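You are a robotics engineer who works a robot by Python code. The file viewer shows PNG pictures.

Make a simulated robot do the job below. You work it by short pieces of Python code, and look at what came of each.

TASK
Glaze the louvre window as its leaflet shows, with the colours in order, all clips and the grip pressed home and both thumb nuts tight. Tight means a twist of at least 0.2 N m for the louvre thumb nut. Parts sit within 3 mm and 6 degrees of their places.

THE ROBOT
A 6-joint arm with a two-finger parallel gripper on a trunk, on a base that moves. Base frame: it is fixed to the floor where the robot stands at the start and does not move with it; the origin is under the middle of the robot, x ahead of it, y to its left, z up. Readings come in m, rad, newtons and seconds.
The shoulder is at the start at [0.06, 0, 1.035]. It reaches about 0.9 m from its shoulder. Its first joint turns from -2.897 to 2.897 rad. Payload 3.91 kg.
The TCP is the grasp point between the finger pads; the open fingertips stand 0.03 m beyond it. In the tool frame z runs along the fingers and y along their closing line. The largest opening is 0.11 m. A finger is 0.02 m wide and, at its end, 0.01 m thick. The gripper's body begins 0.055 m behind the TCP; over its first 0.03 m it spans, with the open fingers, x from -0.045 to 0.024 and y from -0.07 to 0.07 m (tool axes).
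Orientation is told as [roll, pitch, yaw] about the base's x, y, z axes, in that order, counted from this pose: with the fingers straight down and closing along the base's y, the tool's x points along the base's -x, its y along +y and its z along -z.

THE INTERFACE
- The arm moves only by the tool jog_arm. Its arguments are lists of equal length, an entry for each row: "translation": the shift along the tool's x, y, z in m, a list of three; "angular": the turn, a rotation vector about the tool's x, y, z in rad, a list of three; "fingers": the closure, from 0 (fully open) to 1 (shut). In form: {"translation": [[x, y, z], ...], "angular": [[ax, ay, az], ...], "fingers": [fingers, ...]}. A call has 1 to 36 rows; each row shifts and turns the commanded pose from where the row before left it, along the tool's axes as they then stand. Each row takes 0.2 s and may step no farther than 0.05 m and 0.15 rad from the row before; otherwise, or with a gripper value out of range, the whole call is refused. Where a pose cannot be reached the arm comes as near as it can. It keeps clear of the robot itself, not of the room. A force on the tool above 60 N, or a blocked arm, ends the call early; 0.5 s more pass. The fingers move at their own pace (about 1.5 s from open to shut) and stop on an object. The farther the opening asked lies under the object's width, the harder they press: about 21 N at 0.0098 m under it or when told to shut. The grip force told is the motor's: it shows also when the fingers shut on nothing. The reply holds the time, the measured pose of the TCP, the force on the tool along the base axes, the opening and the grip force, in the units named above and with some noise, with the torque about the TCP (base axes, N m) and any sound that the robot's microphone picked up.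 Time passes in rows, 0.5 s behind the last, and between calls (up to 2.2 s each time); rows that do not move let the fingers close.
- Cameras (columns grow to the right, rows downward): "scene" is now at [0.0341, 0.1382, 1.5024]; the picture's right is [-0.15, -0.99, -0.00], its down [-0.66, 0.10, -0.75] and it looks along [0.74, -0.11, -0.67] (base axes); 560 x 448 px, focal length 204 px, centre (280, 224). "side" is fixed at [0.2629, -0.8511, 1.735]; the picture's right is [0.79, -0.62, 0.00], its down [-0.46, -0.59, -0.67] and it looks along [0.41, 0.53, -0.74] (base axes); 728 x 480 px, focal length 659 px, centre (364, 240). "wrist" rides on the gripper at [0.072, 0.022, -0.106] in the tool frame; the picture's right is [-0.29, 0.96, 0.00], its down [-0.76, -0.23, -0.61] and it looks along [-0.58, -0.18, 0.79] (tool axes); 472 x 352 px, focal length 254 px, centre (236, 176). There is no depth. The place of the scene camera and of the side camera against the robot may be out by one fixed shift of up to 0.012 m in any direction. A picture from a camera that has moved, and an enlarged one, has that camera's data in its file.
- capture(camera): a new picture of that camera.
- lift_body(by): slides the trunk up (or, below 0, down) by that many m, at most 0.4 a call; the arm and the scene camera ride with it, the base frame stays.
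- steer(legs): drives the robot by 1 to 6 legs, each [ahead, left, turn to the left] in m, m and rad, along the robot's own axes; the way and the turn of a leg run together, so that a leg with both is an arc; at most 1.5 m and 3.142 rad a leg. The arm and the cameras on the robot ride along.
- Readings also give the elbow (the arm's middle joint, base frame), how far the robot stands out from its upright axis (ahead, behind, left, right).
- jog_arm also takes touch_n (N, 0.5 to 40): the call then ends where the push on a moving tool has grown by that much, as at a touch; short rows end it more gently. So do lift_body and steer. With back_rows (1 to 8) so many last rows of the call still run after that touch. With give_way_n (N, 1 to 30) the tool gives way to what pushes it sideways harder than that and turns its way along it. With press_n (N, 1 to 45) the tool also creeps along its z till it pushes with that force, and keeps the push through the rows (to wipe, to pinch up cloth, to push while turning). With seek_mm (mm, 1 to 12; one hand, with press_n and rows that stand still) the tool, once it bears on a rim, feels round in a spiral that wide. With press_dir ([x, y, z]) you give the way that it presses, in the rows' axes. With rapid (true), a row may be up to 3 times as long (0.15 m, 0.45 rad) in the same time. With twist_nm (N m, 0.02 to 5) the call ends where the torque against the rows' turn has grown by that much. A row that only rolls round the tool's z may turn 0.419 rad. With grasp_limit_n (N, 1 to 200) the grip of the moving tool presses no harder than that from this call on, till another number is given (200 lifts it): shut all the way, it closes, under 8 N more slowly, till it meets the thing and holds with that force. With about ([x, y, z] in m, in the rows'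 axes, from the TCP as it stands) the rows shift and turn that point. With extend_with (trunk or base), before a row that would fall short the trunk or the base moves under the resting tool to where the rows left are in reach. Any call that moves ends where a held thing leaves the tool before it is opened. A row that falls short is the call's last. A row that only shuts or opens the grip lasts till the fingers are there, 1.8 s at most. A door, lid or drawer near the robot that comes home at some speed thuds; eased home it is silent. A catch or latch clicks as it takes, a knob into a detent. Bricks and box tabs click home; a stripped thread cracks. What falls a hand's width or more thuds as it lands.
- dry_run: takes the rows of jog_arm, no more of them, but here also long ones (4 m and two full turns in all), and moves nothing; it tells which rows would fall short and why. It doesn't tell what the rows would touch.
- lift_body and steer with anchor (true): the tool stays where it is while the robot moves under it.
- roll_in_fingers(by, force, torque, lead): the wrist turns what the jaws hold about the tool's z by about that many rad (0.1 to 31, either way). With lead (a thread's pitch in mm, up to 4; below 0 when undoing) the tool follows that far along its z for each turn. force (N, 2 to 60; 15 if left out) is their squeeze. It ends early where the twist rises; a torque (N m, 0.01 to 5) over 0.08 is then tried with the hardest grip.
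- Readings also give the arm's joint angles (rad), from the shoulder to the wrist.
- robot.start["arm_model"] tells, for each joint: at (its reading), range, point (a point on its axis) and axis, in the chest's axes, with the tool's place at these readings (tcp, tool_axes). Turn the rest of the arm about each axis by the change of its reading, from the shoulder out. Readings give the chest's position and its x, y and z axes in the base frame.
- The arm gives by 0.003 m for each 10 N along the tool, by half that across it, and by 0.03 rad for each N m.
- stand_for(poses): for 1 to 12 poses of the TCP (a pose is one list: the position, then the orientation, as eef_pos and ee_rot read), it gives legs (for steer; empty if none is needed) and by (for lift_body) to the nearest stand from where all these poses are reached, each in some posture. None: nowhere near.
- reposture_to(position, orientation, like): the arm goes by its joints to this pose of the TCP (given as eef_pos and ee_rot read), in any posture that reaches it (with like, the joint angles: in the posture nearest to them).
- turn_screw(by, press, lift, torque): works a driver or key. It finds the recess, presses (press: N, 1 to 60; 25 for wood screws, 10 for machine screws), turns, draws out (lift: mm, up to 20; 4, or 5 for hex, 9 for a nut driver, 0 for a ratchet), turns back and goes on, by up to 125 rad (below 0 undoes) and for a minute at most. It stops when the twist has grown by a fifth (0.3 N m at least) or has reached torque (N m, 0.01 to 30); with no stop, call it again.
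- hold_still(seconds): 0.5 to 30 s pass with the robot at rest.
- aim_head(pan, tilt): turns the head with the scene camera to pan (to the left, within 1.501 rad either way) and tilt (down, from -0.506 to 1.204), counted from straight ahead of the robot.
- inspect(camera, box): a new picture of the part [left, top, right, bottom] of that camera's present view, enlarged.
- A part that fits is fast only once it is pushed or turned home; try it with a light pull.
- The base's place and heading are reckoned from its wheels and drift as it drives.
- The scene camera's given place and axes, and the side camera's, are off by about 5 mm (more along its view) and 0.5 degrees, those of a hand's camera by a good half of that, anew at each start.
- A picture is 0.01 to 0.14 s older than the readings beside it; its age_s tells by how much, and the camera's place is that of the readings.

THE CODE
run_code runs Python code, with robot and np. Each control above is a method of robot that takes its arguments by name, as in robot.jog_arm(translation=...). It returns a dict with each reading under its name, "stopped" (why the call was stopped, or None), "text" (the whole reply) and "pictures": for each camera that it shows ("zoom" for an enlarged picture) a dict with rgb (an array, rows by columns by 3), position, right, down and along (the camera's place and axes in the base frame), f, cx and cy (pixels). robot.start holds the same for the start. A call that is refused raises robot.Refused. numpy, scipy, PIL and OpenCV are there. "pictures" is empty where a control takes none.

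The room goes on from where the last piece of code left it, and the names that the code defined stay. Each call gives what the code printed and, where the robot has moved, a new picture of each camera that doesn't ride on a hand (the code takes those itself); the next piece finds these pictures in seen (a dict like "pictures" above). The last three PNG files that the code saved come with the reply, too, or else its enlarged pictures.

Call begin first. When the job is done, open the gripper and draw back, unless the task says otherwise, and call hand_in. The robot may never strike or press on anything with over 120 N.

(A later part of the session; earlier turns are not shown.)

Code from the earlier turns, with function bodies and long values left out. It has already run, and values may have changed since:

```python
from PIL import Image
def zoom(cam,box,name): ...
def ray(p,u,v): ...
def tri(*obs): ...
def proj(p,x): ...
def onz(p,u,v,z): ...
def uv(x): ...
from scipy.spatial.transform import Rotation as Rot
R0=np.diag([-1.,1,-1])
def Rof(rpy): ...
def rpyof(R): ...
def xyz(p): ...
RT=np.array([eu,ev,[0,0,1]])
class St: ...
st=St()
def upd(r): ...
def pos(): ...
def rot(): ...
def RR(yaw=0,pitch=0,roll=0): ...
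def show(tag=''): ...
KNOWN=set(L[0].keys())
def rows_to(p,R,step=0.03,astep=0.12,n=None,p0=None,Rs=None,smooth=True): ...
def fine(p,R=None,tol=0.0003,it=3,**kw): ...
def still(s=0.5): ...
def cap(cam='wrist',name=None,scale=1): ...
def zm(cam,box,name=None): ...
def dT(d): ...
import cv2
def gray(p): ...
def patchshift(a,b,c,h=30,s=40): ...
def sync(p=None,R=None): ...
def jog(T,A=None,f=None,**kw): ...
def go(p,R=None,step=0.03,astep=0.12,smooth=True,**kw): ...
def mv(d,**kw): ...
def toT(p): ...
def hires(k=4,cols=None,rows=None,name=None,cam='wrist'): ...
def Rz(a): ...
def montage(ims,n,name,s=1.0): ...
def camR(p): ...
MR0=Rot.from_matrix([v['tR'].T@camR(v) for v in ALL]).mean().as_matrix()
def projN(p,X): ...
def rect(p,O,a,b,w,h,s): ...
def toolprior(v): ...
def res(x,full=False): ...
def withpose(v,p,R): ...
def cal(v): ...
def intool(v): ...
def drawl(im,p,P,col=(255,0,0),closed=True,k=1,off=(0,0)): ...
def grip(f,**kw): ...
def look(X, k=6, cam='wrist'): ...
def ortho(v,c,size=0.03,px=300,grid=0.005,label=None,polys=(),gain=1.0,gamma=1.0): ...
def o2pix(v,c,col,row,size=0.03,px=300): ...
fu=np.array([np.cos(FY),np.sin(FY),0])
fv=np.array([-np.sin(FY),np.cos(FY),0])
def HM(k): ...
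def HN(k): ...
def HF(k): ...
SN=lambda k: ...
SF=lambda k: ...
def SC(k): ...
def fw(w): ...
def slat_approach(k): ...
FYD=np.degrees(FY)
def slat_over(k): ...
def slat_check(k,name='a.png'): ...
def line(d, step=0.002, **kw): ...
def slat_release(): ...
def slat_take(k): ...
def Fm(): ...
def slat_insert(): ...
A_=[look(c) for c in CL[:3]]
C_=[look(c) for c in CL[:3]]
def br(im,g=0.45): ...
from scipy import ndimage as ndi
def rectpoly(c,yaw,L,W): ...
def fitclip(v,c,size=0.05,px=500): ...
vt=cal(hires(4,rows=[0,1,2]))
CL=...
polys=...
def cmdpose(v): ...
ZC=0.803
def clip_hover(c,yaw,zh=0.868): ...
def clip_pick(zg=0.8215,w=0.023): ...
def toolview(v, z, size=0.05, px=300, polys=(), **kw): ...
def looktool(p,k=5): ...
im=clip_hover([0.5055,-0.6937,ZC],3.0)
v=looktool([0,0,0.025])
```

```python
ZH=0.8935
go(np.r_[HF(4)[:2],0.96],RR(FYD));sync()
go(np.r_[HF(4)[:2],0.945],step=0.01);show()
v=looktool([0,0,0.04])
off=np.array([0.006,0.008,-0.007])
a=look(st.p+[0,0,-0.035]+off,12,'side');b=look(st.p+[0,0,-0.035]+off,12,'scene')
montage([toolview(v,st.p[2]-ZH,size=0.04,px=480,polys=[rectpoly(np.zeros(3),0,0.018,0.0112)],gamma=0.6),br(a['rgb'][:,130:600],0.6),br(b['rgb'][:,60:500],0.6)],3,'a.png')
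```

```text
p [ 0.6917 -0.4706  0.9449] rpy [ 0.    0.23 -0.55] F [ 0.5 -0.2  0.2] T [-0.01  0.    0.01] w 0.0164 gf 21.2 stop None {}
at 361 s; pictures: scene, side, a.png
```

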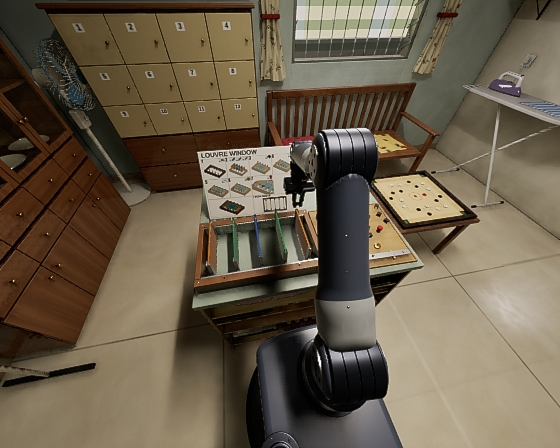

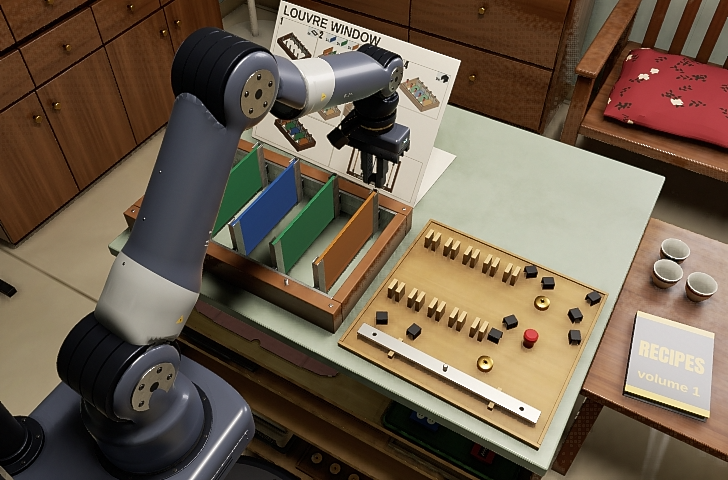

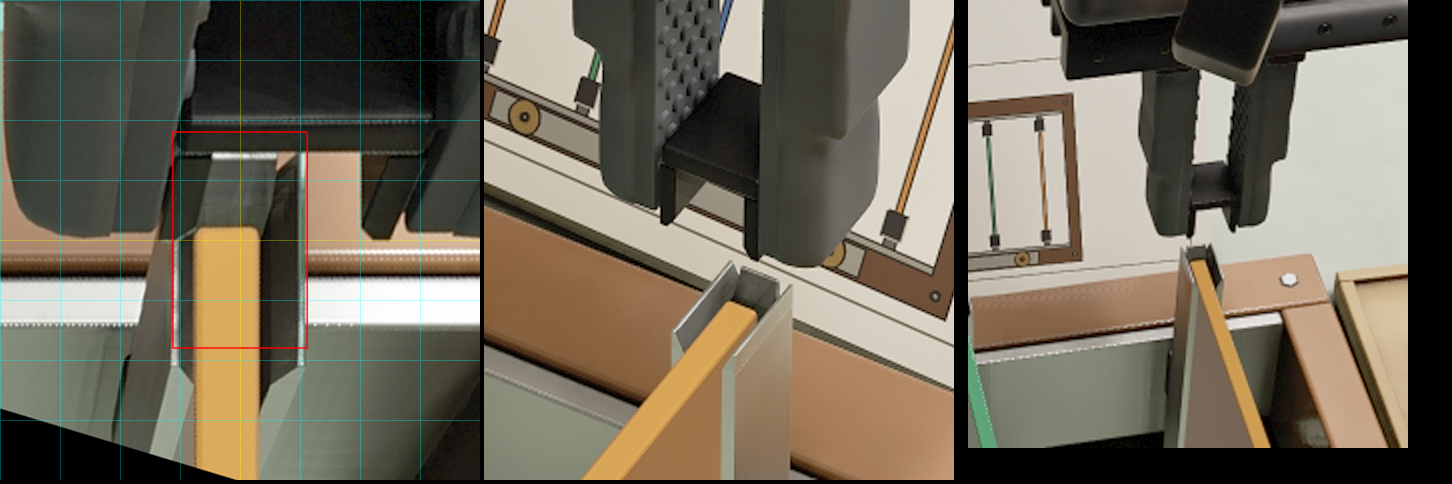

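```python
line([-0.0023,0,0])
r=line([0,0,0.924-st.p[2]],0.002,touch_n=3);print(r['stopped']);still(0.5);show()
def trio(name='a.png',dz=-0.03):
    v=looktool([0,0,0.03])
    a=look(st.p+[0,0,dz]+off,12,'side');b=look(st.p+[0,0,dz]+off,12,'scene')
    montage([toolview(v,st.p[2]-ZH,size=0.04,px=400,polys=[rectpoly(np.zeros(3),0,0.018,0.0112)],gamma=0.6),br(a['rgb'][40:440,180:560],0.6),br(b['rgb'][24:424,100:460],0.6)],3,name)
trio()
```

```text
None
 p [ 0.688  -0.4681  0.9237] rpy [ 0.    0.23 -0.55] F [-0.1 -1.   0.9] T [-0.04 -0.03 -0.01] w 0.0164 gf 20.7 stop None {}
at 365 s; pictures: scene, side, a.png
```

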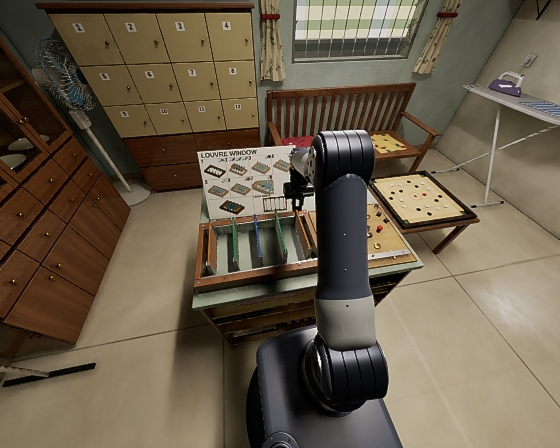

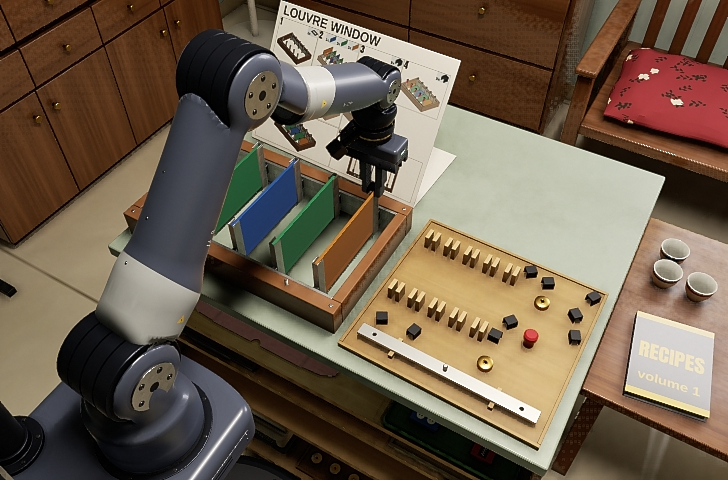

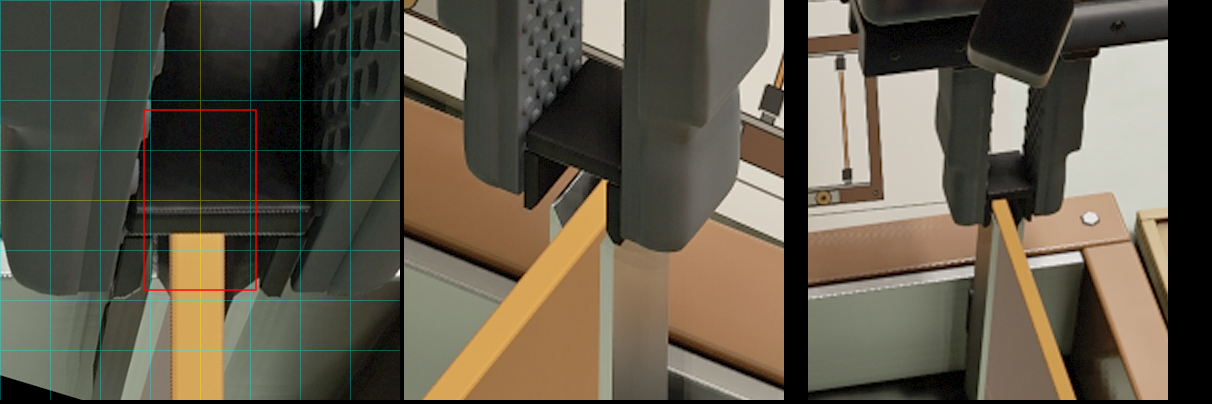

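```python
line([0,-0.0006,0])
for i in range(16):
    r=jog([st.R.T@np.array([0,0,-0.001]),[0,0,0],[0,0,0]]);F=Fm()
    print(round(st.p[2],4),pos(),np.round(F,1),{k:v for k,v in r.items() if k not in KNOWN},r['stopped'])
    if F[2]>12: break
trio()
```

```text
0.923 [ 0.6887 -0.4695  0.9225] [-0.2 -0.   0.1] {} None
0.922 [ 0.6891 -0.4706  0.9235] [-0.1  1.3 -0. ] {} None
0.921 [ 0.6889 -0.4706  0.923 ] [0.3 2.  0.6] {} None
0.92 [ 0.6872 -0.4691  0.9206] [0.3 1.6 0.6] {} None
0.919 [ 0.6892 -0.4696  0.92  ] [-0.5  0.3  0.2] {} None
0.918 [ 0.6891 -0.4693  0.9181] [0.3 0.7 0.4] {} None
0.917 [ 0.6883 -0.4692  0.9181] [-0.   2.1  0.5] {} None
0.916 [ 0.6875 -0.4695  0.9156] [-0.   1.9  0.5] {} None
0.915 [ 0.6886 -0.4699  0.9149] [-0.1  2.2  0.8] {} None
0.914 [ 0.6874 -0.4695  0.9142] [-0.5  1.7  0.7] {} None
0.913 [ 0.6886 -0.4689  0.9129] [1.  0.9 2. ] {'heard': 'snap'} None
0.912 [ 0.6886 -0.4689  0.9129] [0.5 1.5 4.7] {} None
0.911 [ 0.6886 -0.4689  0.9129] [-0.1  2.1  6.5] {} None
0.91 [ 0.6886 -0.4689  0.9129] [0.3 1.6 7.5] {} None
0.909 [ 0.6886 -0.4689  0.9129] [-0.6  2.2 10.1] {} None
0.908 [ 0.6885 -0.4688  0.9129] [-0.4  1.9 11.8] {} None
at 377 s; pictures: scene, side, a.png
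```

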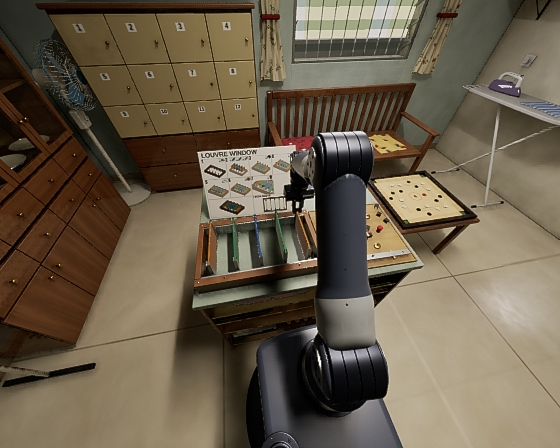

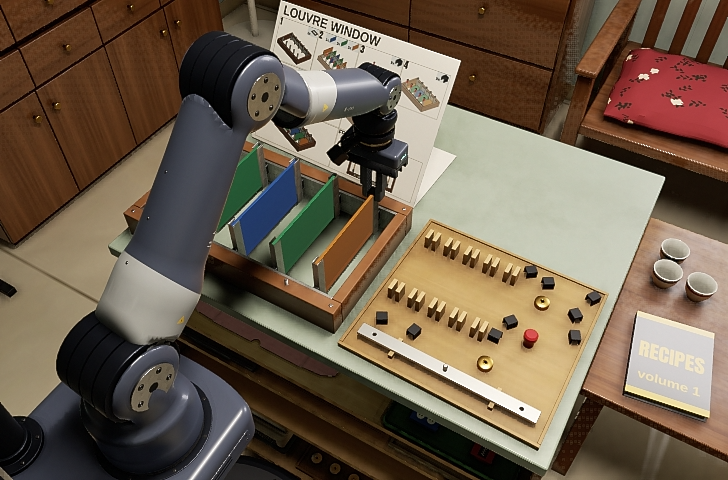

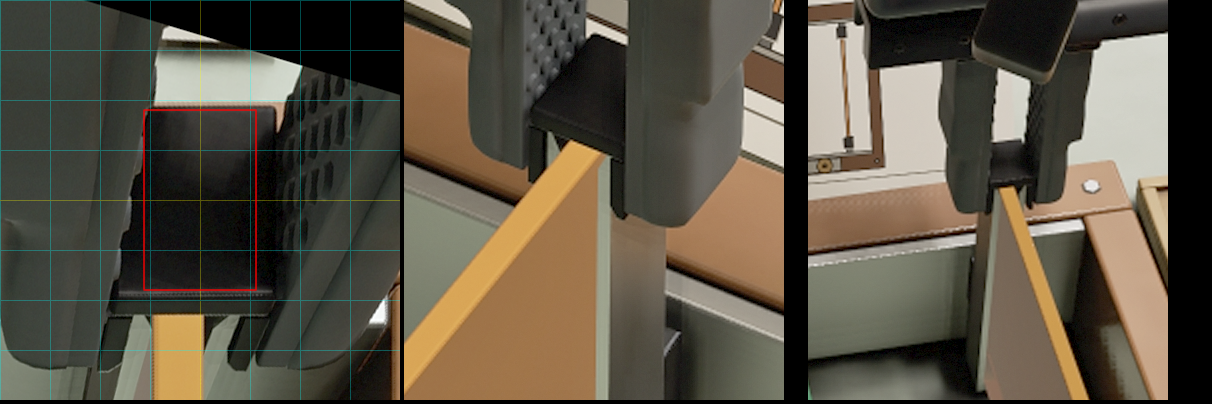

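```python
def step(d):
    r=jog([st.R.T@np.array(d,float),[0,0,0],[0,0,0]]);F=Fm()
    return r,F
for dz in [0.005,0.001,0.001,0.001]:
    r,F=step([0,0,dz]);print(round(st.p[2],4),pos(),np.round(F,1),r.get('heard'))
    if F[2]<-2.5: break
r,F=step([0,0,0.9135-st.p[2]]);print(F)
grip(fw(0.03));go(np.r_[st.p[:2],0.96],step=0.015);show()
def seat(Hc,name='a.png',extra=[]):
    v=cmdpose(look(Hc,6));a=look(Hc+off,16,'side');b=look(Hc+off,16,'scene')
    ims=[ortho(v,Hc+[0,0,0.003],size=0.04,px=320,polys=[rectpoly(Hc,FYD,0.02,0.0166)],gamma=0.6),br(a['rgb'][80:400,204:524],0.6),br(b['rgb'][64:384,120:440],0.6)]+extra
    if name: montage(ims,len(ims),name)
    return ims
seat(HF(4))
```

```text
0.913 [ 0.6886 -0.4689  0.9129] [0.8 1.5 1.6] None
0.914 [ 0.6886 -0.4689  0.9129] [ 1.2  2.  -0.5] None
0.915 [ 0.6886 -0.4689  0.9129] [ 0.6  2.1 -3.3] None
[ 0.7036  2.1319 -1.85  ]
 p [ 0.6884 -0.4703  0.9601] rpy [ 0.17  0.11 -0.61] F [ 0.6 -0.4  0. ] T [-0.02 -0.02  0.01] w 0.0295 gf 0.0 stop None {}
at 382 s; pictures: scene, side, a.png
```

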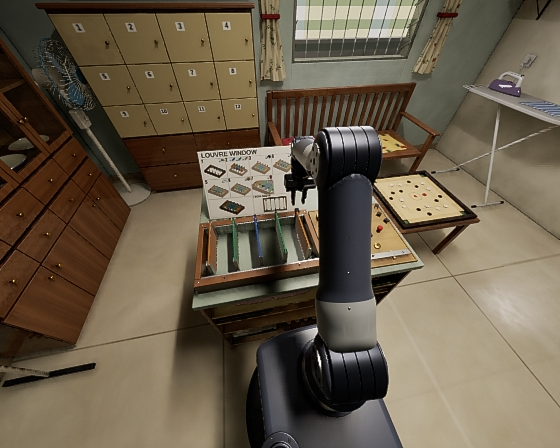

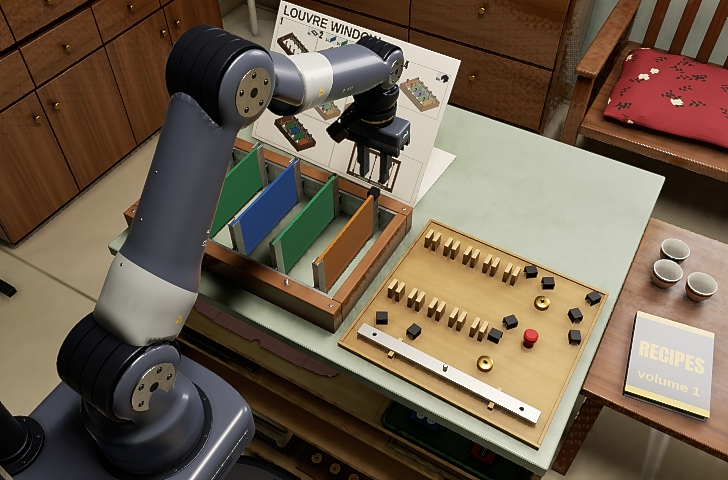

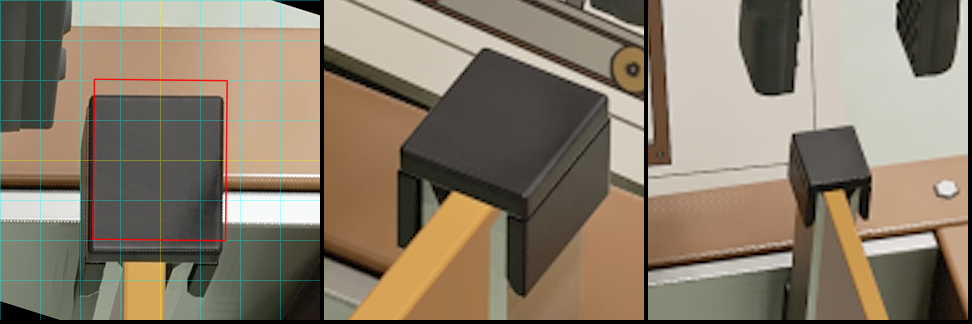

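```python
ZC=0.8038
def clip_over(Hc,du=-0.001,extra=[]):
    go(np.r_[Hc[:2]+[du,0],0.96],RR(FYD));sync()
    go(np.r_[st.p[:2],0.936],step=0.008);show('over')
    return clip_view(extra)
def clip_view(extra=[]):
    v=looktool([0,0,0.03],6)
    ims=[toolview(v,0.017,size=0.032,px=320,polys=[rectpoly(np.zeros(3),0,0.02,0.0166)],gamma=0.45),toolview(v,st.p[2]-ZH,size=0.032,px=320,polys=[rectpoly(np.zeros(3),0,0.018,0.0112)],gamma=0.6)]+extra
    montage(ims,len(ims),'a.png')
    return ims
def clip_press(du,dv):
    line(fu*du/1000+fv*dv/1000)
    heard=[]
    r=line([0,0,0.9265-st.p[2]],0.002,touch_n=4);heard.append(r.get('heard'))
    assert not r['stopped']
    for i in range(22):
        r,F=step([0,0,-0.001 if st.p[2]<0.916 or st.p[2]>0.922 else -0.002]);heard.append(r.get('heard'))
        if r.get('heard') or F[2]>3 or np.abs(F[:2]).max()>2.5: print(' ',round(st.p[2],4),round(pos()[2],4),np.round(F,1),r.get('heard'))
        if F[2]>4 and st.p[2]>0.917: raise Exception('blocked high')
        if abs(F[1])>2.5 and F[2]<3: line(fv*np.sign(F[1])*0.0005)
        if F[2]>10: break
    zc=st.p[2]+F[2]*0.00048
    r,F=step([0,0,zc-st.p[2]])
    for i in range(4):
        r,F=step([0,0,0.001])
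        if F[2]<-2.2: break
    print('contact z',round(zc,4),'pull',np.round(F,1),round(st.p[2],4),round(pos()[2],4),[h for h in heard if h])
    assert F[2]<-2.2 and any(heard)
    step([0,0,zc-0.002-st.p[2]]);step([0,0,zc-st.p[2]])
    grip(fw(0.03));go(np.r_[st.p[:2],0.96],step=0.015)
im=clip_hover([0.5123,-0.6458,ZC],-13.2);clip_pick()
_=clip_over(HF(3),extra=[im])
```

```text
fit [ 0.5133 -0.6466  0.8038] -13.2 [16.6 15.9] err [ 0.98 -0.76]
Traceback (most recent call last):
  File "code47", line 32, in <module>
    im=clip_hover([0.5123,-0.6458,ZC],-13.2);clip_pick()
  File "code42", line 14, in clip_hover
    assert 18.3<d[0]<20.6 and 15.3<d[1]<17.2
           ^^^^^^^^^^^^^^^^^^^^^^^^^^^^^^^^^
AssertionError
at 389 s; pictures: scene, side, 696_zoom.png
```

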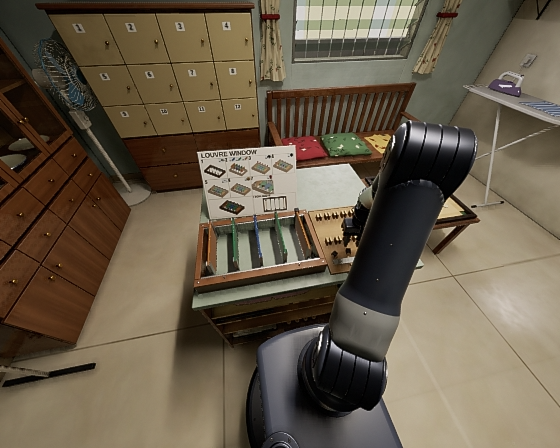

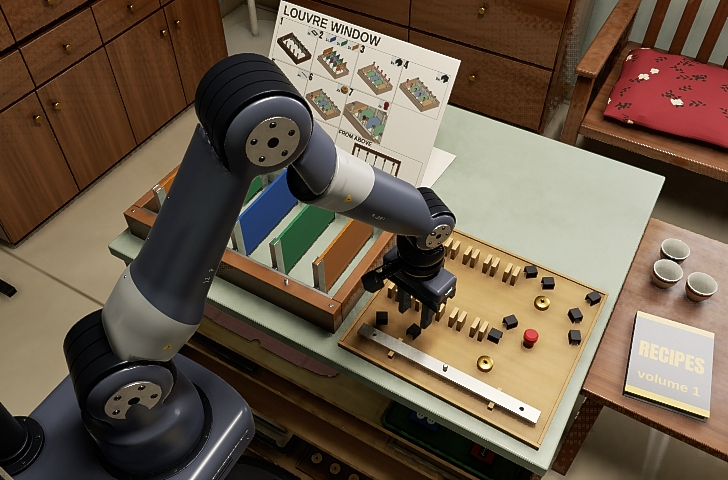

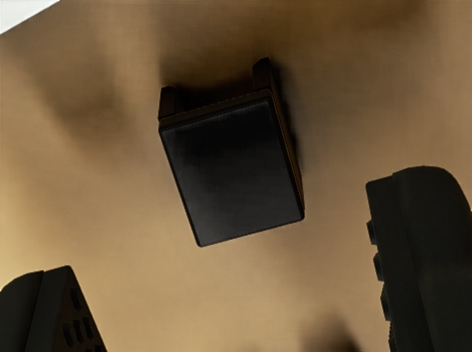

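```python
def sampleimg(v,X):
    m=(projN(v,X)-0.5).astype(np.float32)
    return cv2.remap(v['rgb'],m[...,0],m[...,1],cv2.INTER_LINEAR).astype(float)
def edgefit(v,c,n,t,half,span,rng=0.004,sign=1):
    # edge near c+n*half, along t; inside darker (sign=1). returns offset along n at t=0, slope, rms
    ts=np.linspace(-span,span,25);ns=np.arange(-rng,rng,0.00005)
    X=c+ts[:,None,None]*t+(half+ns)[None,:,None]*n
    I=sampleimg(v,X);G=np.log(I[...,0]+12)*sign
    D=ndi.gaussian_filter1d(G,2.5,axis=1,order=1)
    e=ns[D.argmax(1)]+half;k=np.ones(len(ts),bool)
    for it in range(3):
        p=np.polyfit(ts[k],e[k],1);r=e-np.polyval(p,ts);k=np.abs(r)<max(2*np.median(np.abs(r))*1.5,0.0001)
    return p[1],p[0],r[k].std(),k.mean()
def fitclip2(v,c,yaw):
    c=np.array(c,float)
    for it in range(2):
        a=np.array([np.cos(np.radians(yaw)),np.sin(np.radians(yaw)),0]);b=np.array([-a[1],a[0],0])
        e1=edgefit(v,c,a,b,0.01,0.005,rng=0.004 if it==0 else 0.0015);e2=edgefit(v,c,-b,a,0.0083,0.0065,rng=0.004 if it==0 else 0.0015)
        c=c+a*(e1[0]-0.0099)-b*(e2[0]-0.0082)
        yaw=yaw+np.degrees(0.4*(-e1[1])+0.6*(-e2[1]))
    return c,yaw,(e1[2]*1000,e2[2]*1000,np.degrees(e1[1]-e2[1]))
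def clip_hover(c,yaw,zh=0.868,travel=True):
    c=np.array(c,float)
    if travel:
        go(np.r_[st.p[:2],max(st.p[2],0.955)])
        grip(fw(0.036))
        go(np.r_[c[:2],0.955],RR(yaw));sync()
    go(np.r_[c[:2],zh],RR(yaw),step=0.02)
    for it in range(3):
        v=cmdpose(look(c,5))
        C,y,d=fitclip2(v,c,yaw)
        print('fit',C,round(y,1),np.round(d,2),'err',np.round((C-st.p)[:2]*1000,2))
        im=ortho(v,c,size=0.04,px=320,polys=[rectpoly(C,y,0.02,0.0166)],gamma=0.6)
        Image.fromarray(im).save('a.png')
        assert d[0]<0.2 and d[1]<0.2 and abs(d[2])<3
        if np.linalg.norm((C-st.p)[:2])<0.0008 and abs(y-yaw)<0.8: break
        c=C;yaw=y;go(np.r_[c[:2],zh],RR(yaw))
    st.clip=(C,y)
    return im
im=clip_hover([0.5123,-0.6458,ZC],-13.2,travel=False);clip_pick()
_=clip_over(HF(3),extra=[im])
```

```text
fit [ 0.512  -0.6467  0.8038] -13.5 [ 0.01  0.   -0.06] err [-0.3  -0.91]
fit [ 0.512  -0.646   0.8038] -13.5 [0. 0. 0.] err [0.01 0.67]
down p [ 0.5114 -0.6459  0.8232] rpy [ -0.06   0.   -13.62] F [ 0.1 -0.1 -0.4] T [0.02 0.   0.03] w 0.0223 gf 0.1 stop None {}
gripped p [ 0.5119 -0.6461  0.8228] rpy [ -0.06   0.   -13.62] F [ 0.1 -0.3 -0.1] T [-0.01  0.03  0.02] w 0.0002 gf 15.1 stop None {}
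up p [ 0.5109 -0.6459  0.9604] rpy [ -0.06   0.   -13.62] F [0.  0.5 0. ] T [0. 0. 0.] w 0.0002 gf 15.1 stop None {}
Traceback (most recent call last):
  File "code48", line 41, in <module>
    im=clip_hover([0.5123,-0.6458,ZC],-13.2,travel=False);clip_pick()
                                                          ~~~~~~~~~^^
  File "code42", line 29, in clip_pick
    assert 0.013<st.r['grip_width']<0.019
           ^^^^^^^^^^^^^^^^^^^^^^^^^^^^^^
AssertionError
at 398 s; pictures: scene, side, a.png
```

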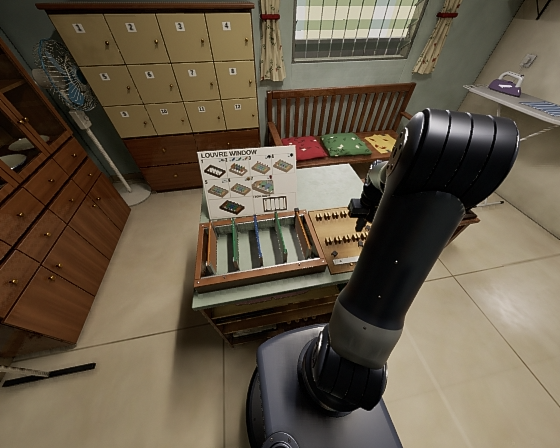

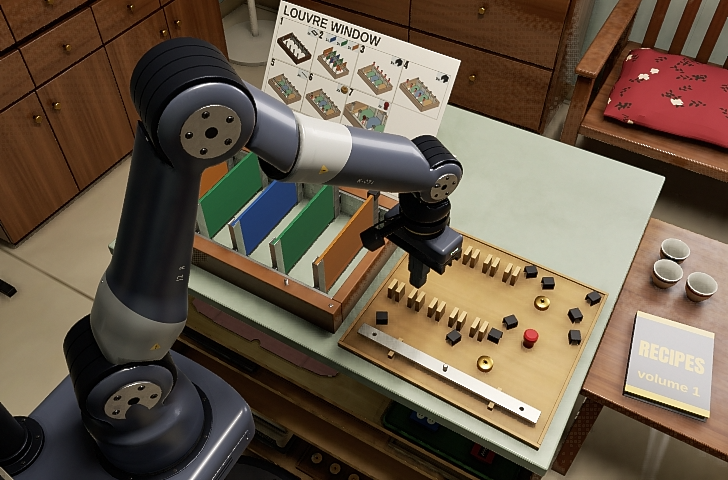

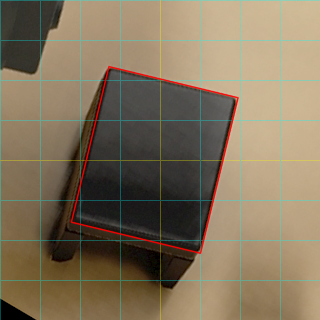

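```python
print(st.r['text'])
grip(0)
go([0.53,-0.70,0.93],RR(0))
v=cmdpose(look(np.array([0.535,-0.705,0.80]),3))
a=look(np.array([0.54,-0.70,0.79]),9,'side')
montage([ortho(v,[0.535,-0.705,ZC],size=0.08,px=480,grid=0.01,gamma=0.6),br(a['rgb'],0.6)],2,'a.png')
```

```text
time: 397.8
eef_pos: [0.7164, -0.4063, 0.9604]
ee_rot: [-0.001, 0.0, 0.148]
ft_force: [-0.2, 0.5, 0.0]
torque: [0.0, 0.0, 0.0]
grip_width: 0.0002
grip_force: 15.1
joint angles: [0.571, 0.534, 0.0, 1.576, 0.002, 1.03, -0.325]
elbow: [0.4485, -0.3569, 1.3634]
joints allow a turn about the tool's z of: [3.316, -2.618]
trunk travel left (down, up): [-0.475, 0.115]
robot x, y, heading: [0.2331, -0.3537, 0.39]
stands out: [0.481, 0.296, 0.296, 0.296]
chest position: [0.2337, -0.3535, 1.0351]
chest axes: [[0.9229, 0.3851, -0.0005], [-0.3851, 0.9229, 0.0001], [0.0005, 0.0001, 1.0]]
head pan, tilt: [-0.201, 0.852]
at 401 s; pictures: scene, side, a.png
```

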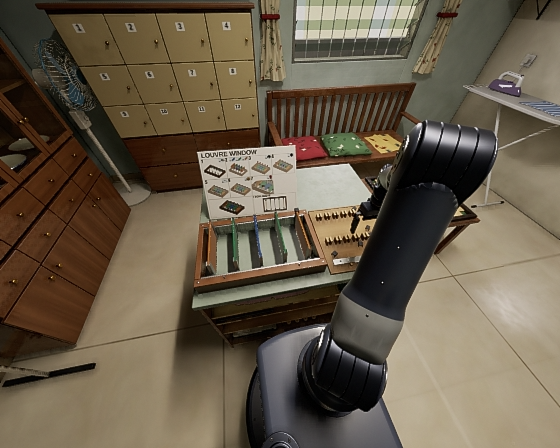

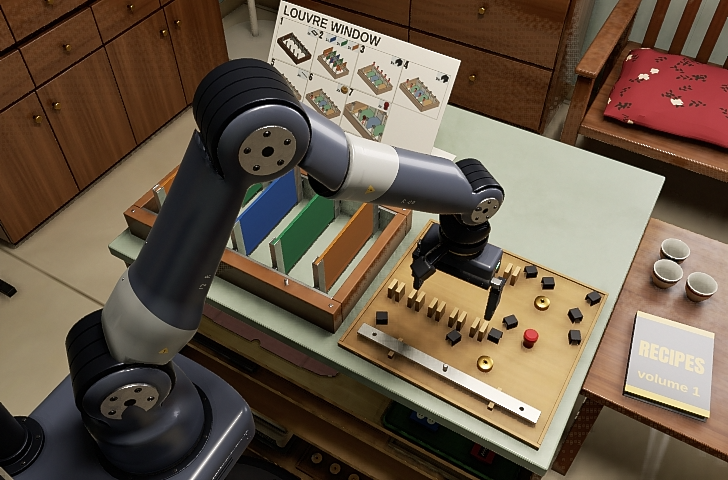

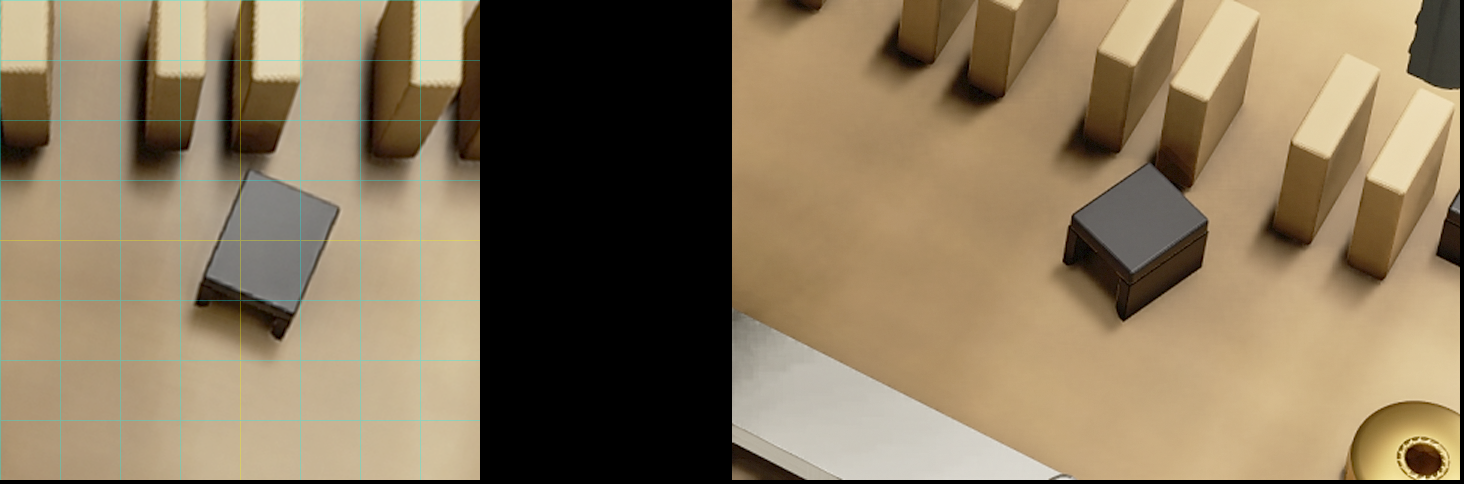

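```python
def softgrip(w_lo,w_hi,f1=5,f2=16):
    jog([[0,0,0]]*8,f=1.0,grasp_limit_n=f1);show('soft')
    assert w_lo<st.r['grip_width']<w_hi
    jog([[0,0,0]]*4,f=1.0,grasp_limit_n=f2);show('firm')
    assert w_lo<st.r['grip_width']<w_hi
def clip_pick(zg=0.8205,w=0.023):
    C,y=st.clip
    grip(fw(w))
    go(np.r_[C[:2],0.842],RR(y),step=0.01)
    r=line([0,0,zg-st.p[2]],0.003,touch_n=4)
    assert not r['stopped']
    softgrip(0.014,0.019)
    st.ztop=st.p[2]-ZC
    go(st.p+[0,0,0.03],step=0.01);go(np.r_[st.p[:2],0.96],step=0.025)
    assert 0.013<st.r['grip_width']<0.019
def clip_view(extra=[]):
    v=looktool([0,0,0.03],6)
    ims=[toolview(v,st.ztop,size=0.032,px=320,polys=[rectpoly(np.zeros(3),0,0.02,0.0166)],gamma=0.45),toolview(v,st.p[2]-ZH,size=0.032,px=320,polys=[rectpoly(np.zeros(3),0,0.018,0.0112)],gamma=0.6)]+extra
    montage(ims,len(ims),'a.png')
    return ims
im=clip_hover([0.5345,-0.7103,ZC],-23);clip_pick()
_=clip_over(HF(3),extra=[im])
```

```text
fit [ 0.5329 -0.7106  0.8038] -22.8 [0.01 0.01 0.11] err [-1.65 -0.3 ]
fit [ 0.5334 -0.711   0.8038] -23.0 [0. 0. 0.] err [ 0.5  -0.37]
soft p [ 0.5332 -0.7106  0.821 ] rpy [ -0.06   0.11 -23.01] F [ 0.1  0.  -0. ] T [-0.01 -0.02 -0.01] w 0.017 gf 6.3 stop None {}
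firm p [ 0.5328 -0.7106  0.8206] rpy [ -0.06   0.11 -23.01] F [0.  0.2 0.8] T [-0.01 -0.02  0.01] w 0.0164 gf 14.9 stop None {}
over p [ 0.6905 -0.3815  0.9355] rpy [ 0.17 -0.06 -0.5 ] F [-0.1 -0.3 -0.7] T [ 0.    0.03 -0.02] w 0.0164 gf 14.5 stop None {}
at 424 s; pictures: scene, side, a.png
```

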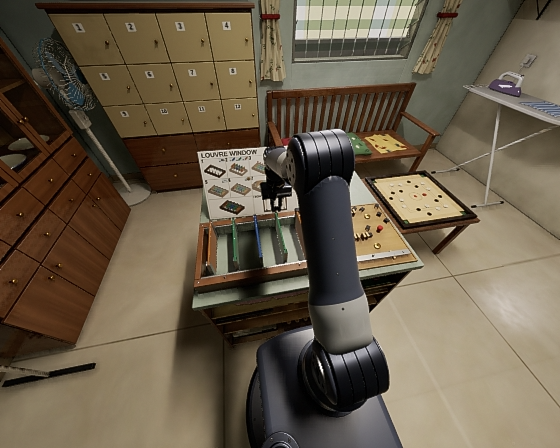

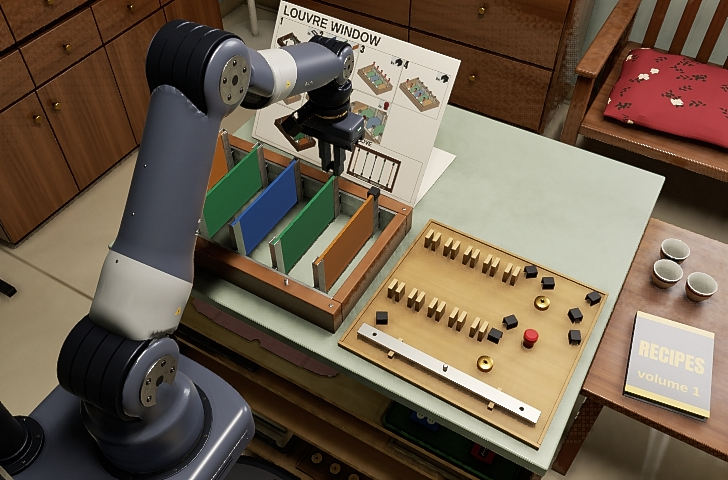

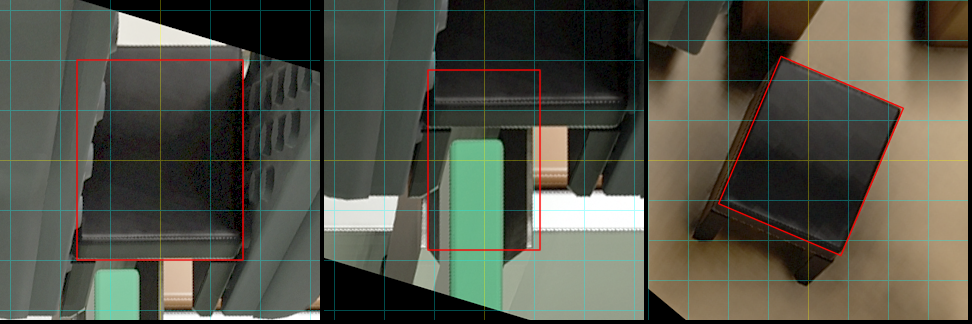

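```python
clip_press(-1.3,0.5)
s1=seat(HF(3),None)
im=clip_hover([0.5104,-0.585,ZC],-61.2);clip_pick(w=0.022)
_=clip_over(HF(2),extra=s1[:2])
```

```text
0.9125 0.913 [ 1.7 -2.9  3.1] snap
  0.9115 0.9131 [ 1.8 -2.1  4.1] None
  0.9105 0.9131 [-0.9 -2.2  6.3] None
  0.9095 0.9131 [ 0.9 -2.6  8.2] None
  0.9085 0.913 [-1.5 -2.1 10.7] None
contact z 0.9136 pull [-0.4 -2.8 -3.2] 0.9146 0.9131 ['snap']
fit [ 0.5102 -0.5863  0.8038] -61.4 [0.02 0.01 0.37] err [-0.2  -1.31]
fit [ 0.5093 -0.5855  0.8038] -61.4 [0.02 0.02 0.2 ] err [-0.94  0.8 ]
fit [ 0.5099 -0.5855  0.8038] -61.4 [0.02 0.02 0.33] err [0.69 0.01]
soft p [ 0.5103 -0.5856  0.821 ] rpy [  0.     0.29 -61.29] F [-0.   0.2  0.1] T [ 0.   -0.02  0.  ] w 0.0169 gf 6.1 stop None {}
firm p [ 0.5097 -0.5854  0.8199] rpy [ -0.06   0.23 -61.34] F [-0.2  0.2 -0.1] T [0.02 0.03 0.  ] w 0.0165 gf 14.8 stop None {}
over p [ 0.6908 -0.2927  0.9359] rpy [-0.11  0.23 -0.61] F [ 0.6 -0.3 -1. ] T [ 0.02  0.01 -0.02] w 0.0165 gf 14.6 stop None {}
at 465 s; pictures: scene, side, a.png
```

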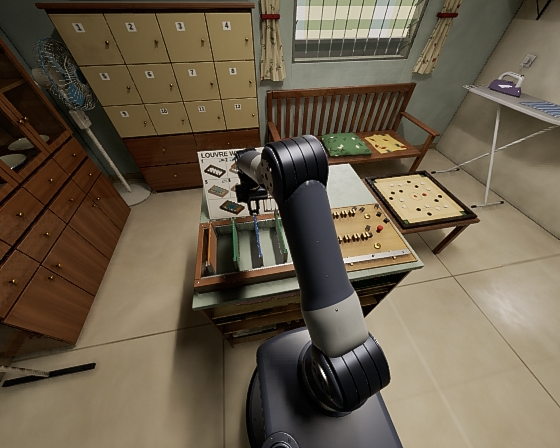

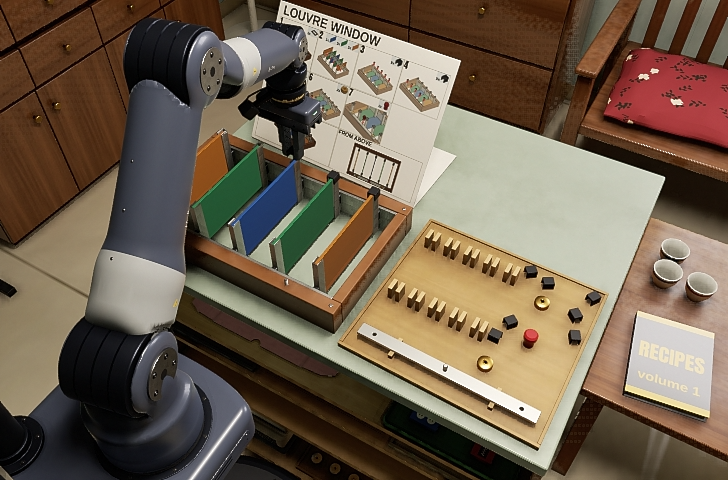

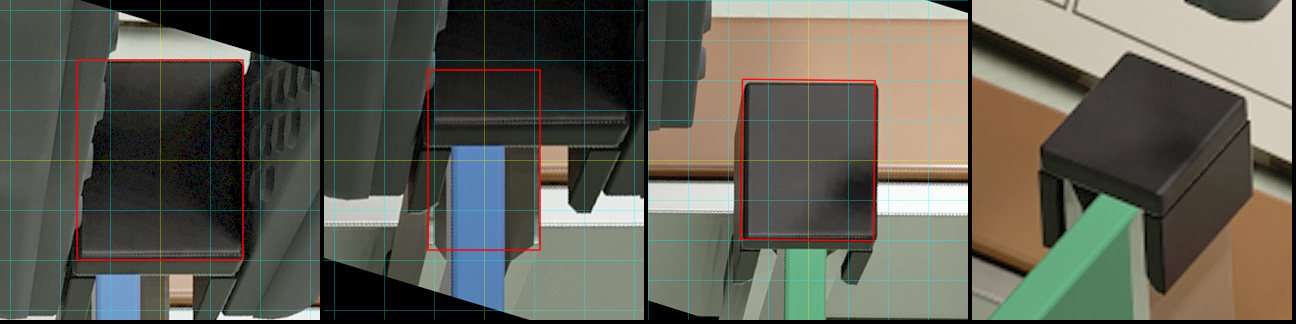

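```python
clip_press(0.0,0.0)
s1=seat(HF(2),None)
im=clip_hover([0.6105,-0.7815,ZC],-40.4);clip_pick(w=0.0225)
_=clip_over(HF(1),extra=s1[:2])
```

```text
0.9125 0.9131 [0.3 0.4 1.8] snap
  0.9115 0.9131 [3.  0.3 3.9] None
  0.9105 0.9131 [ 3.  -0.4  6.2] None
  0.9095 0.9131 [ 3.1 -0.   5.4] None
  0.9085 0.9131 [ 2.6 -0.3  8.1] None
  0.9075 0.9131 [ 2.6  0.1 10. ] None
  0.9065 0.9131 [ 1.7 -0.4 13.5] None
contact z 0.913 pull [ 4.8  0.3 -3. ] 0.914 0.9131 ['snap']
fit [ 0.6116 -0.7825  0.8038] -40.3 [0.01 0.02 0.54] err [ 1.07 -1.03]
fit [ 0.6118 -0.782   0.8038] -40.4 [0.02 0.01 0.26] err [0.23 0.58]
soft p [ 0.6121 -0.7821  0.8206] rpy [  0.29   0.29 -40.09] F [0.  0.1 0.1] T [-0.    0.02 -0.01] w 0.0167 gf 6.2 stop None {}
firm p [ 0.612  -0.782   0.8208] rpy [ -0.23   0.06 -40.09] F [ 0.1 -0.   0.1] T [ 0.02 -0.03  0.02] w 0.0163 gf 19.0 stop None {}
over p [ 0.6924 -0.2057  0.9369] rpy [-0.11  0.11 -0.55] F [-0.1  0.2  0.1] T [-0.03 -0.01  0.01] w 0.0163 gf 18.4 stop None {}
at 511 s; pictures: scene, side, a.png
```

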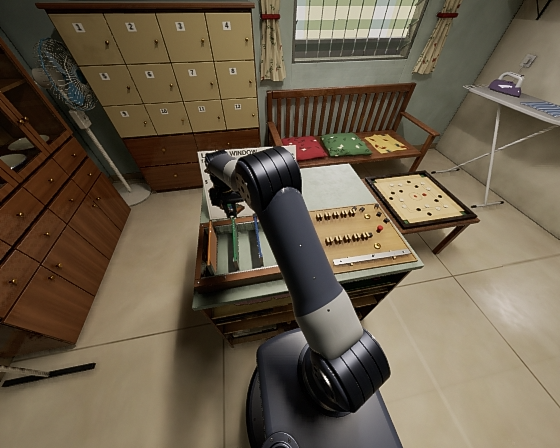

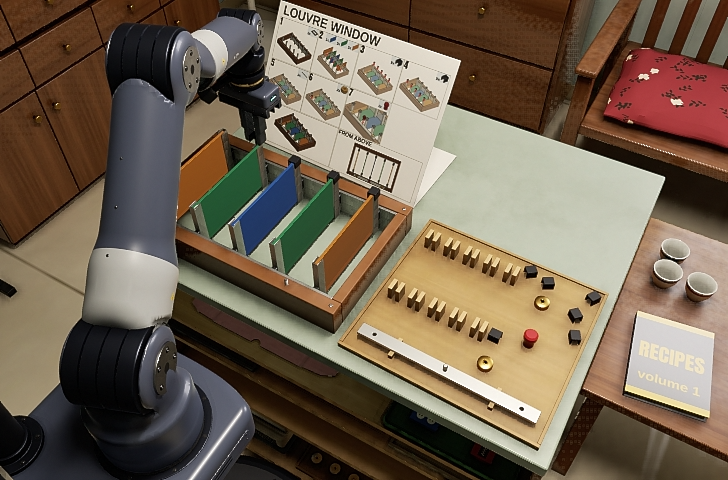

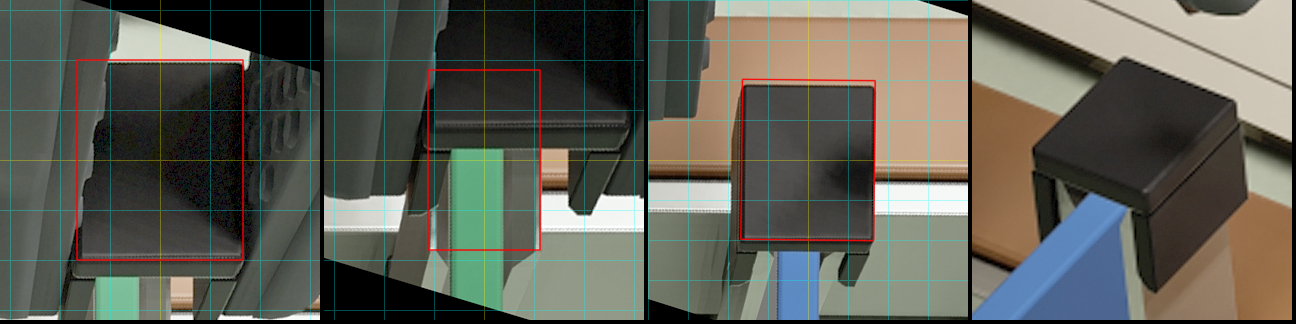

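```python
clip_press(0.4,0.0)
s1=seat(HF(1),None)
im=clip_hover([0.572,-0.769,ZC],-92.4);clip_pick(w=0.0225)
_=clip_over(HF(0),extra=s1[:2])
```

```text
0.9115 0.9135 [ 1.7 -0.5  2.4] snap
  0.9095 0.9135 [ 2.8 -0.6  6.5] None
  0.9085 0.9135 [ 2.7 -0.8  8.1] None
  0.9075 0.9135 [ 2.6 -1.1 10. ] None
contact z 0.9123 pull [ 4.5 -0.9 -2.9] 0.9133 0.9135 ['snap']
fit [ 0.5721 -0.7699  0.8038] -92.6 [ 0.02  0.02 -0.19] err [ 0.12 -0.92]
fit [ 0.5718 -0.7693  0.8038] -92.7 [ 0.02  0.03 -0.5 ] err [-0.37  0.6 ]
soft p [ 0.572  -0.7691  0.821 ] rpy [  0.     0.06 -92.51] F [ 0. -0. -0.] T [-0.04 -0.01  0.  ] w 0.0168 gf 6.1 stop None {}
firm p [ 0.5714 -0.769   0.8212] rpy [ -0.11  -0.06 -92.51] F [ 0.4 -0.1  0.4] T [-0.04  0.04  0.04] w 0.0163 gf 18.7 stop None {}
over p [ 0.6918 -0.1179  0.9368] rpy [ 0.    0.06 -0.5 ] F [ 0.1 -0.  -1. ] T [ 0.01 -0.03  0.  ] w 0.0163 gf 18.2 stop None {}
at 556 s; pictures: scene, side, a.png
```

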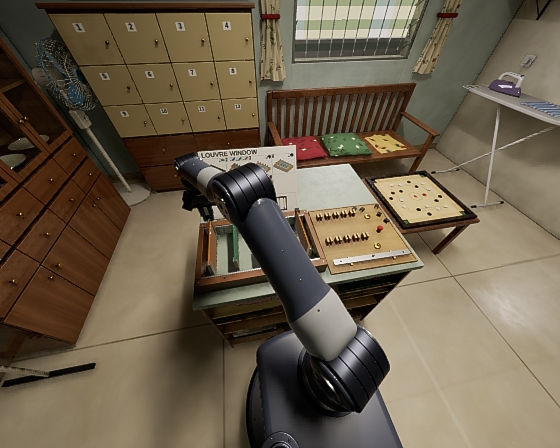

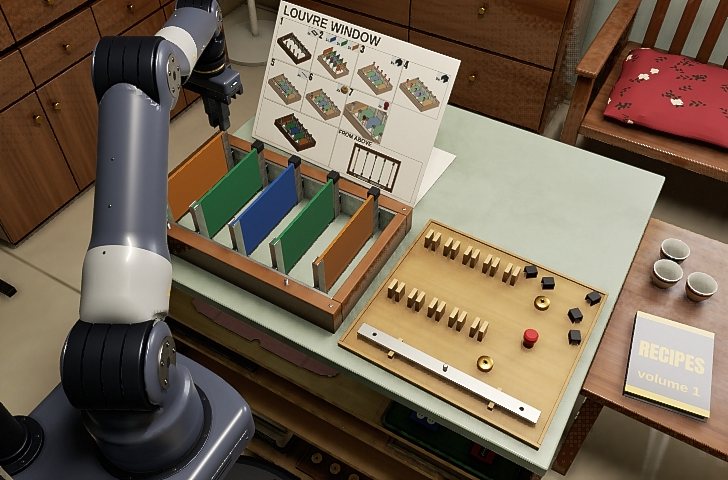

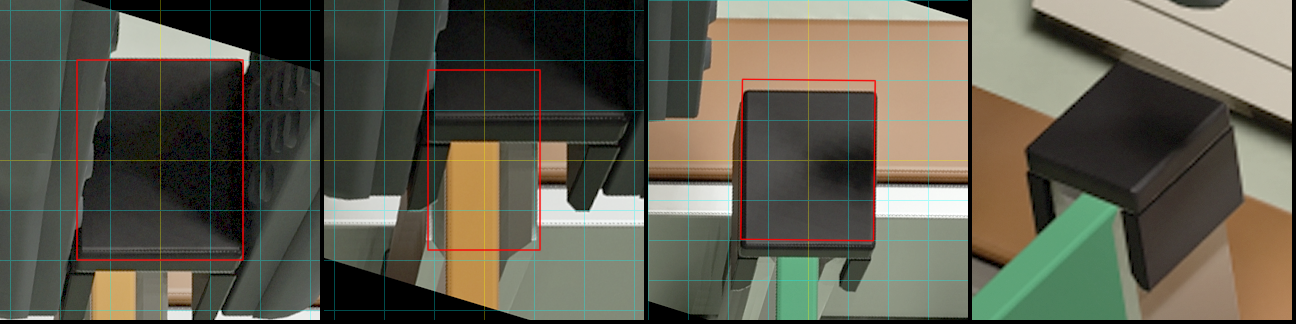

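```python
clip_press(0.6,0.2)
s1=seat(HF(0))
go([0.55,-0.30,1.0]);go([0.52,-0.45,1.0],RR(0));sync();show()
def P6(p,yaw): return list(map(float,np.r_[RT.T@np.array(p),rpyof(RT.T@RR(yaw))]))
r=robot.stand_for(poses=[P6([0.7315,-0.891,0.82],-32),P6([0.7315,-0.891,0.96],-32),P6([0.735,-0.773,0.82],-52),P6(HN(0)+[0,0,0.02],0),P6(HN(0)+[0,0,0.07],0),P6([0.465,-0.16,0.87],0)]);print(r['text'])
```

```text
0.9125 0.9137 [-1.4 -1.3  2.2] snap
  0.9115 0.9137 [-0.2 -1.1  4.1] None
  0.9105 0.9137 [-0.1 -1.8  6. ] None
  0.9095 0.9137 [-0.2 -1.2  6.5] None
  0.9085 0.9137 [-0.4 -1.   8. ] None
  0.9075 0.9137 [-1.  -1.2 11.3] None
contact z 0.9129 pull [ 0.5 -0.6 -2.4] 0.9139 0.9137 ['snap']
 p [ 0.5197 -0.4507  1.    ] rpy [ 0.    0.   -0.15] F [ 0.  -0.2  0.8] T [-0.01 -0.03  0.  ] w 0.0296 gf 0.0 stop None {}
legs: [[0.0, -0.225, 0.0]]
by: 0.0
at 580 s; pictures: scene, side, a.png
```

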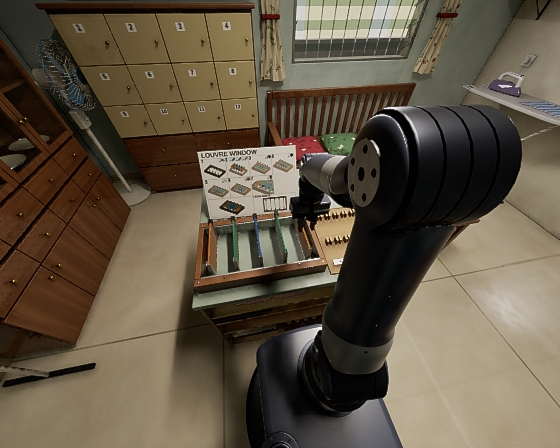

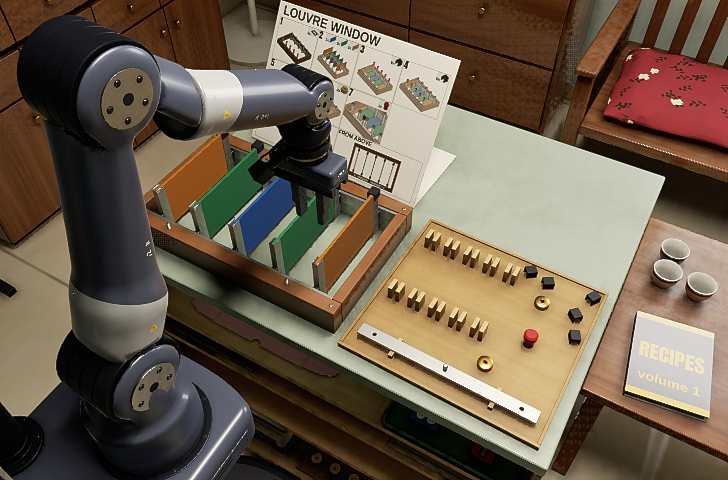

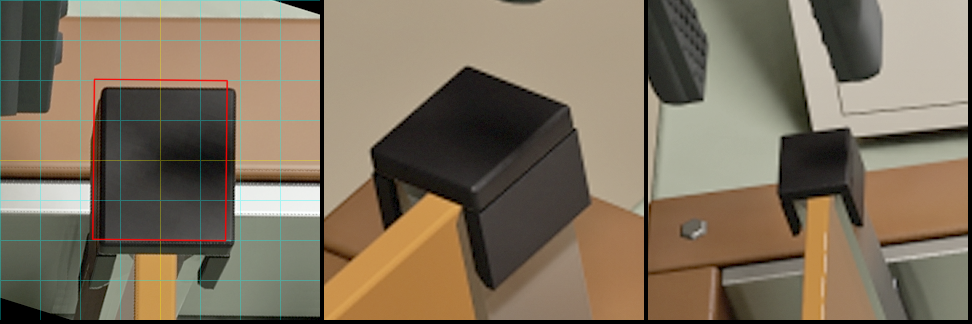

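```python
r=upd(robot.steer(legs=[[0,-0.225,0]]));show();print(RT@np.array(r['chest position']),r['chest axes'])
st.p=pos();st.R=rot()
sync(st.p,RR(0))
robot.aim_head(pan=0.2,tilt=0.85)
CAMS={'side':cap('side'),'scene':cap('scene')}
grip(0)
HV={}
for k in [4,2,0]:
    go(np.r_[HN(k)[:2]+[0.01,0],0.96],RR(0));HV[k]=cmdpose(look(HN(k)));HV[k,'c']=cal(HV[k])
montage([ortho(HV[k],HN(k),polys=[rectpoly(HN(k),FYD,0.018,0.0112)],label=str(k)) for k in [0,2,4]],3,'a.png');show()
```

```text
p [ 0.5235 -0.6753  0.9996] rpy [-0.06  0.    0.02] F [0.7 0.2 0. ] T [ 0.01 -0.01  0.02] w 0.0296 gf 0.1 stop None {}
[ 0.0862 -0.6412  1.0352] [[0.9218, 0.3878, -0.0005], [-0.3878, 0.9218, -0.0007], [0.0002, 0.0008, 1.0]]
 p [ 0.5136 -0.1157  0.9578] rpy [-0.06  0.06  0.08] F [ 0.7 -1.  -0.6] T [-0.01  0.02  0.01] w 0.1097 gf 0.1 stop None {}
at 591 s; pictures: scene, side, a.png
```

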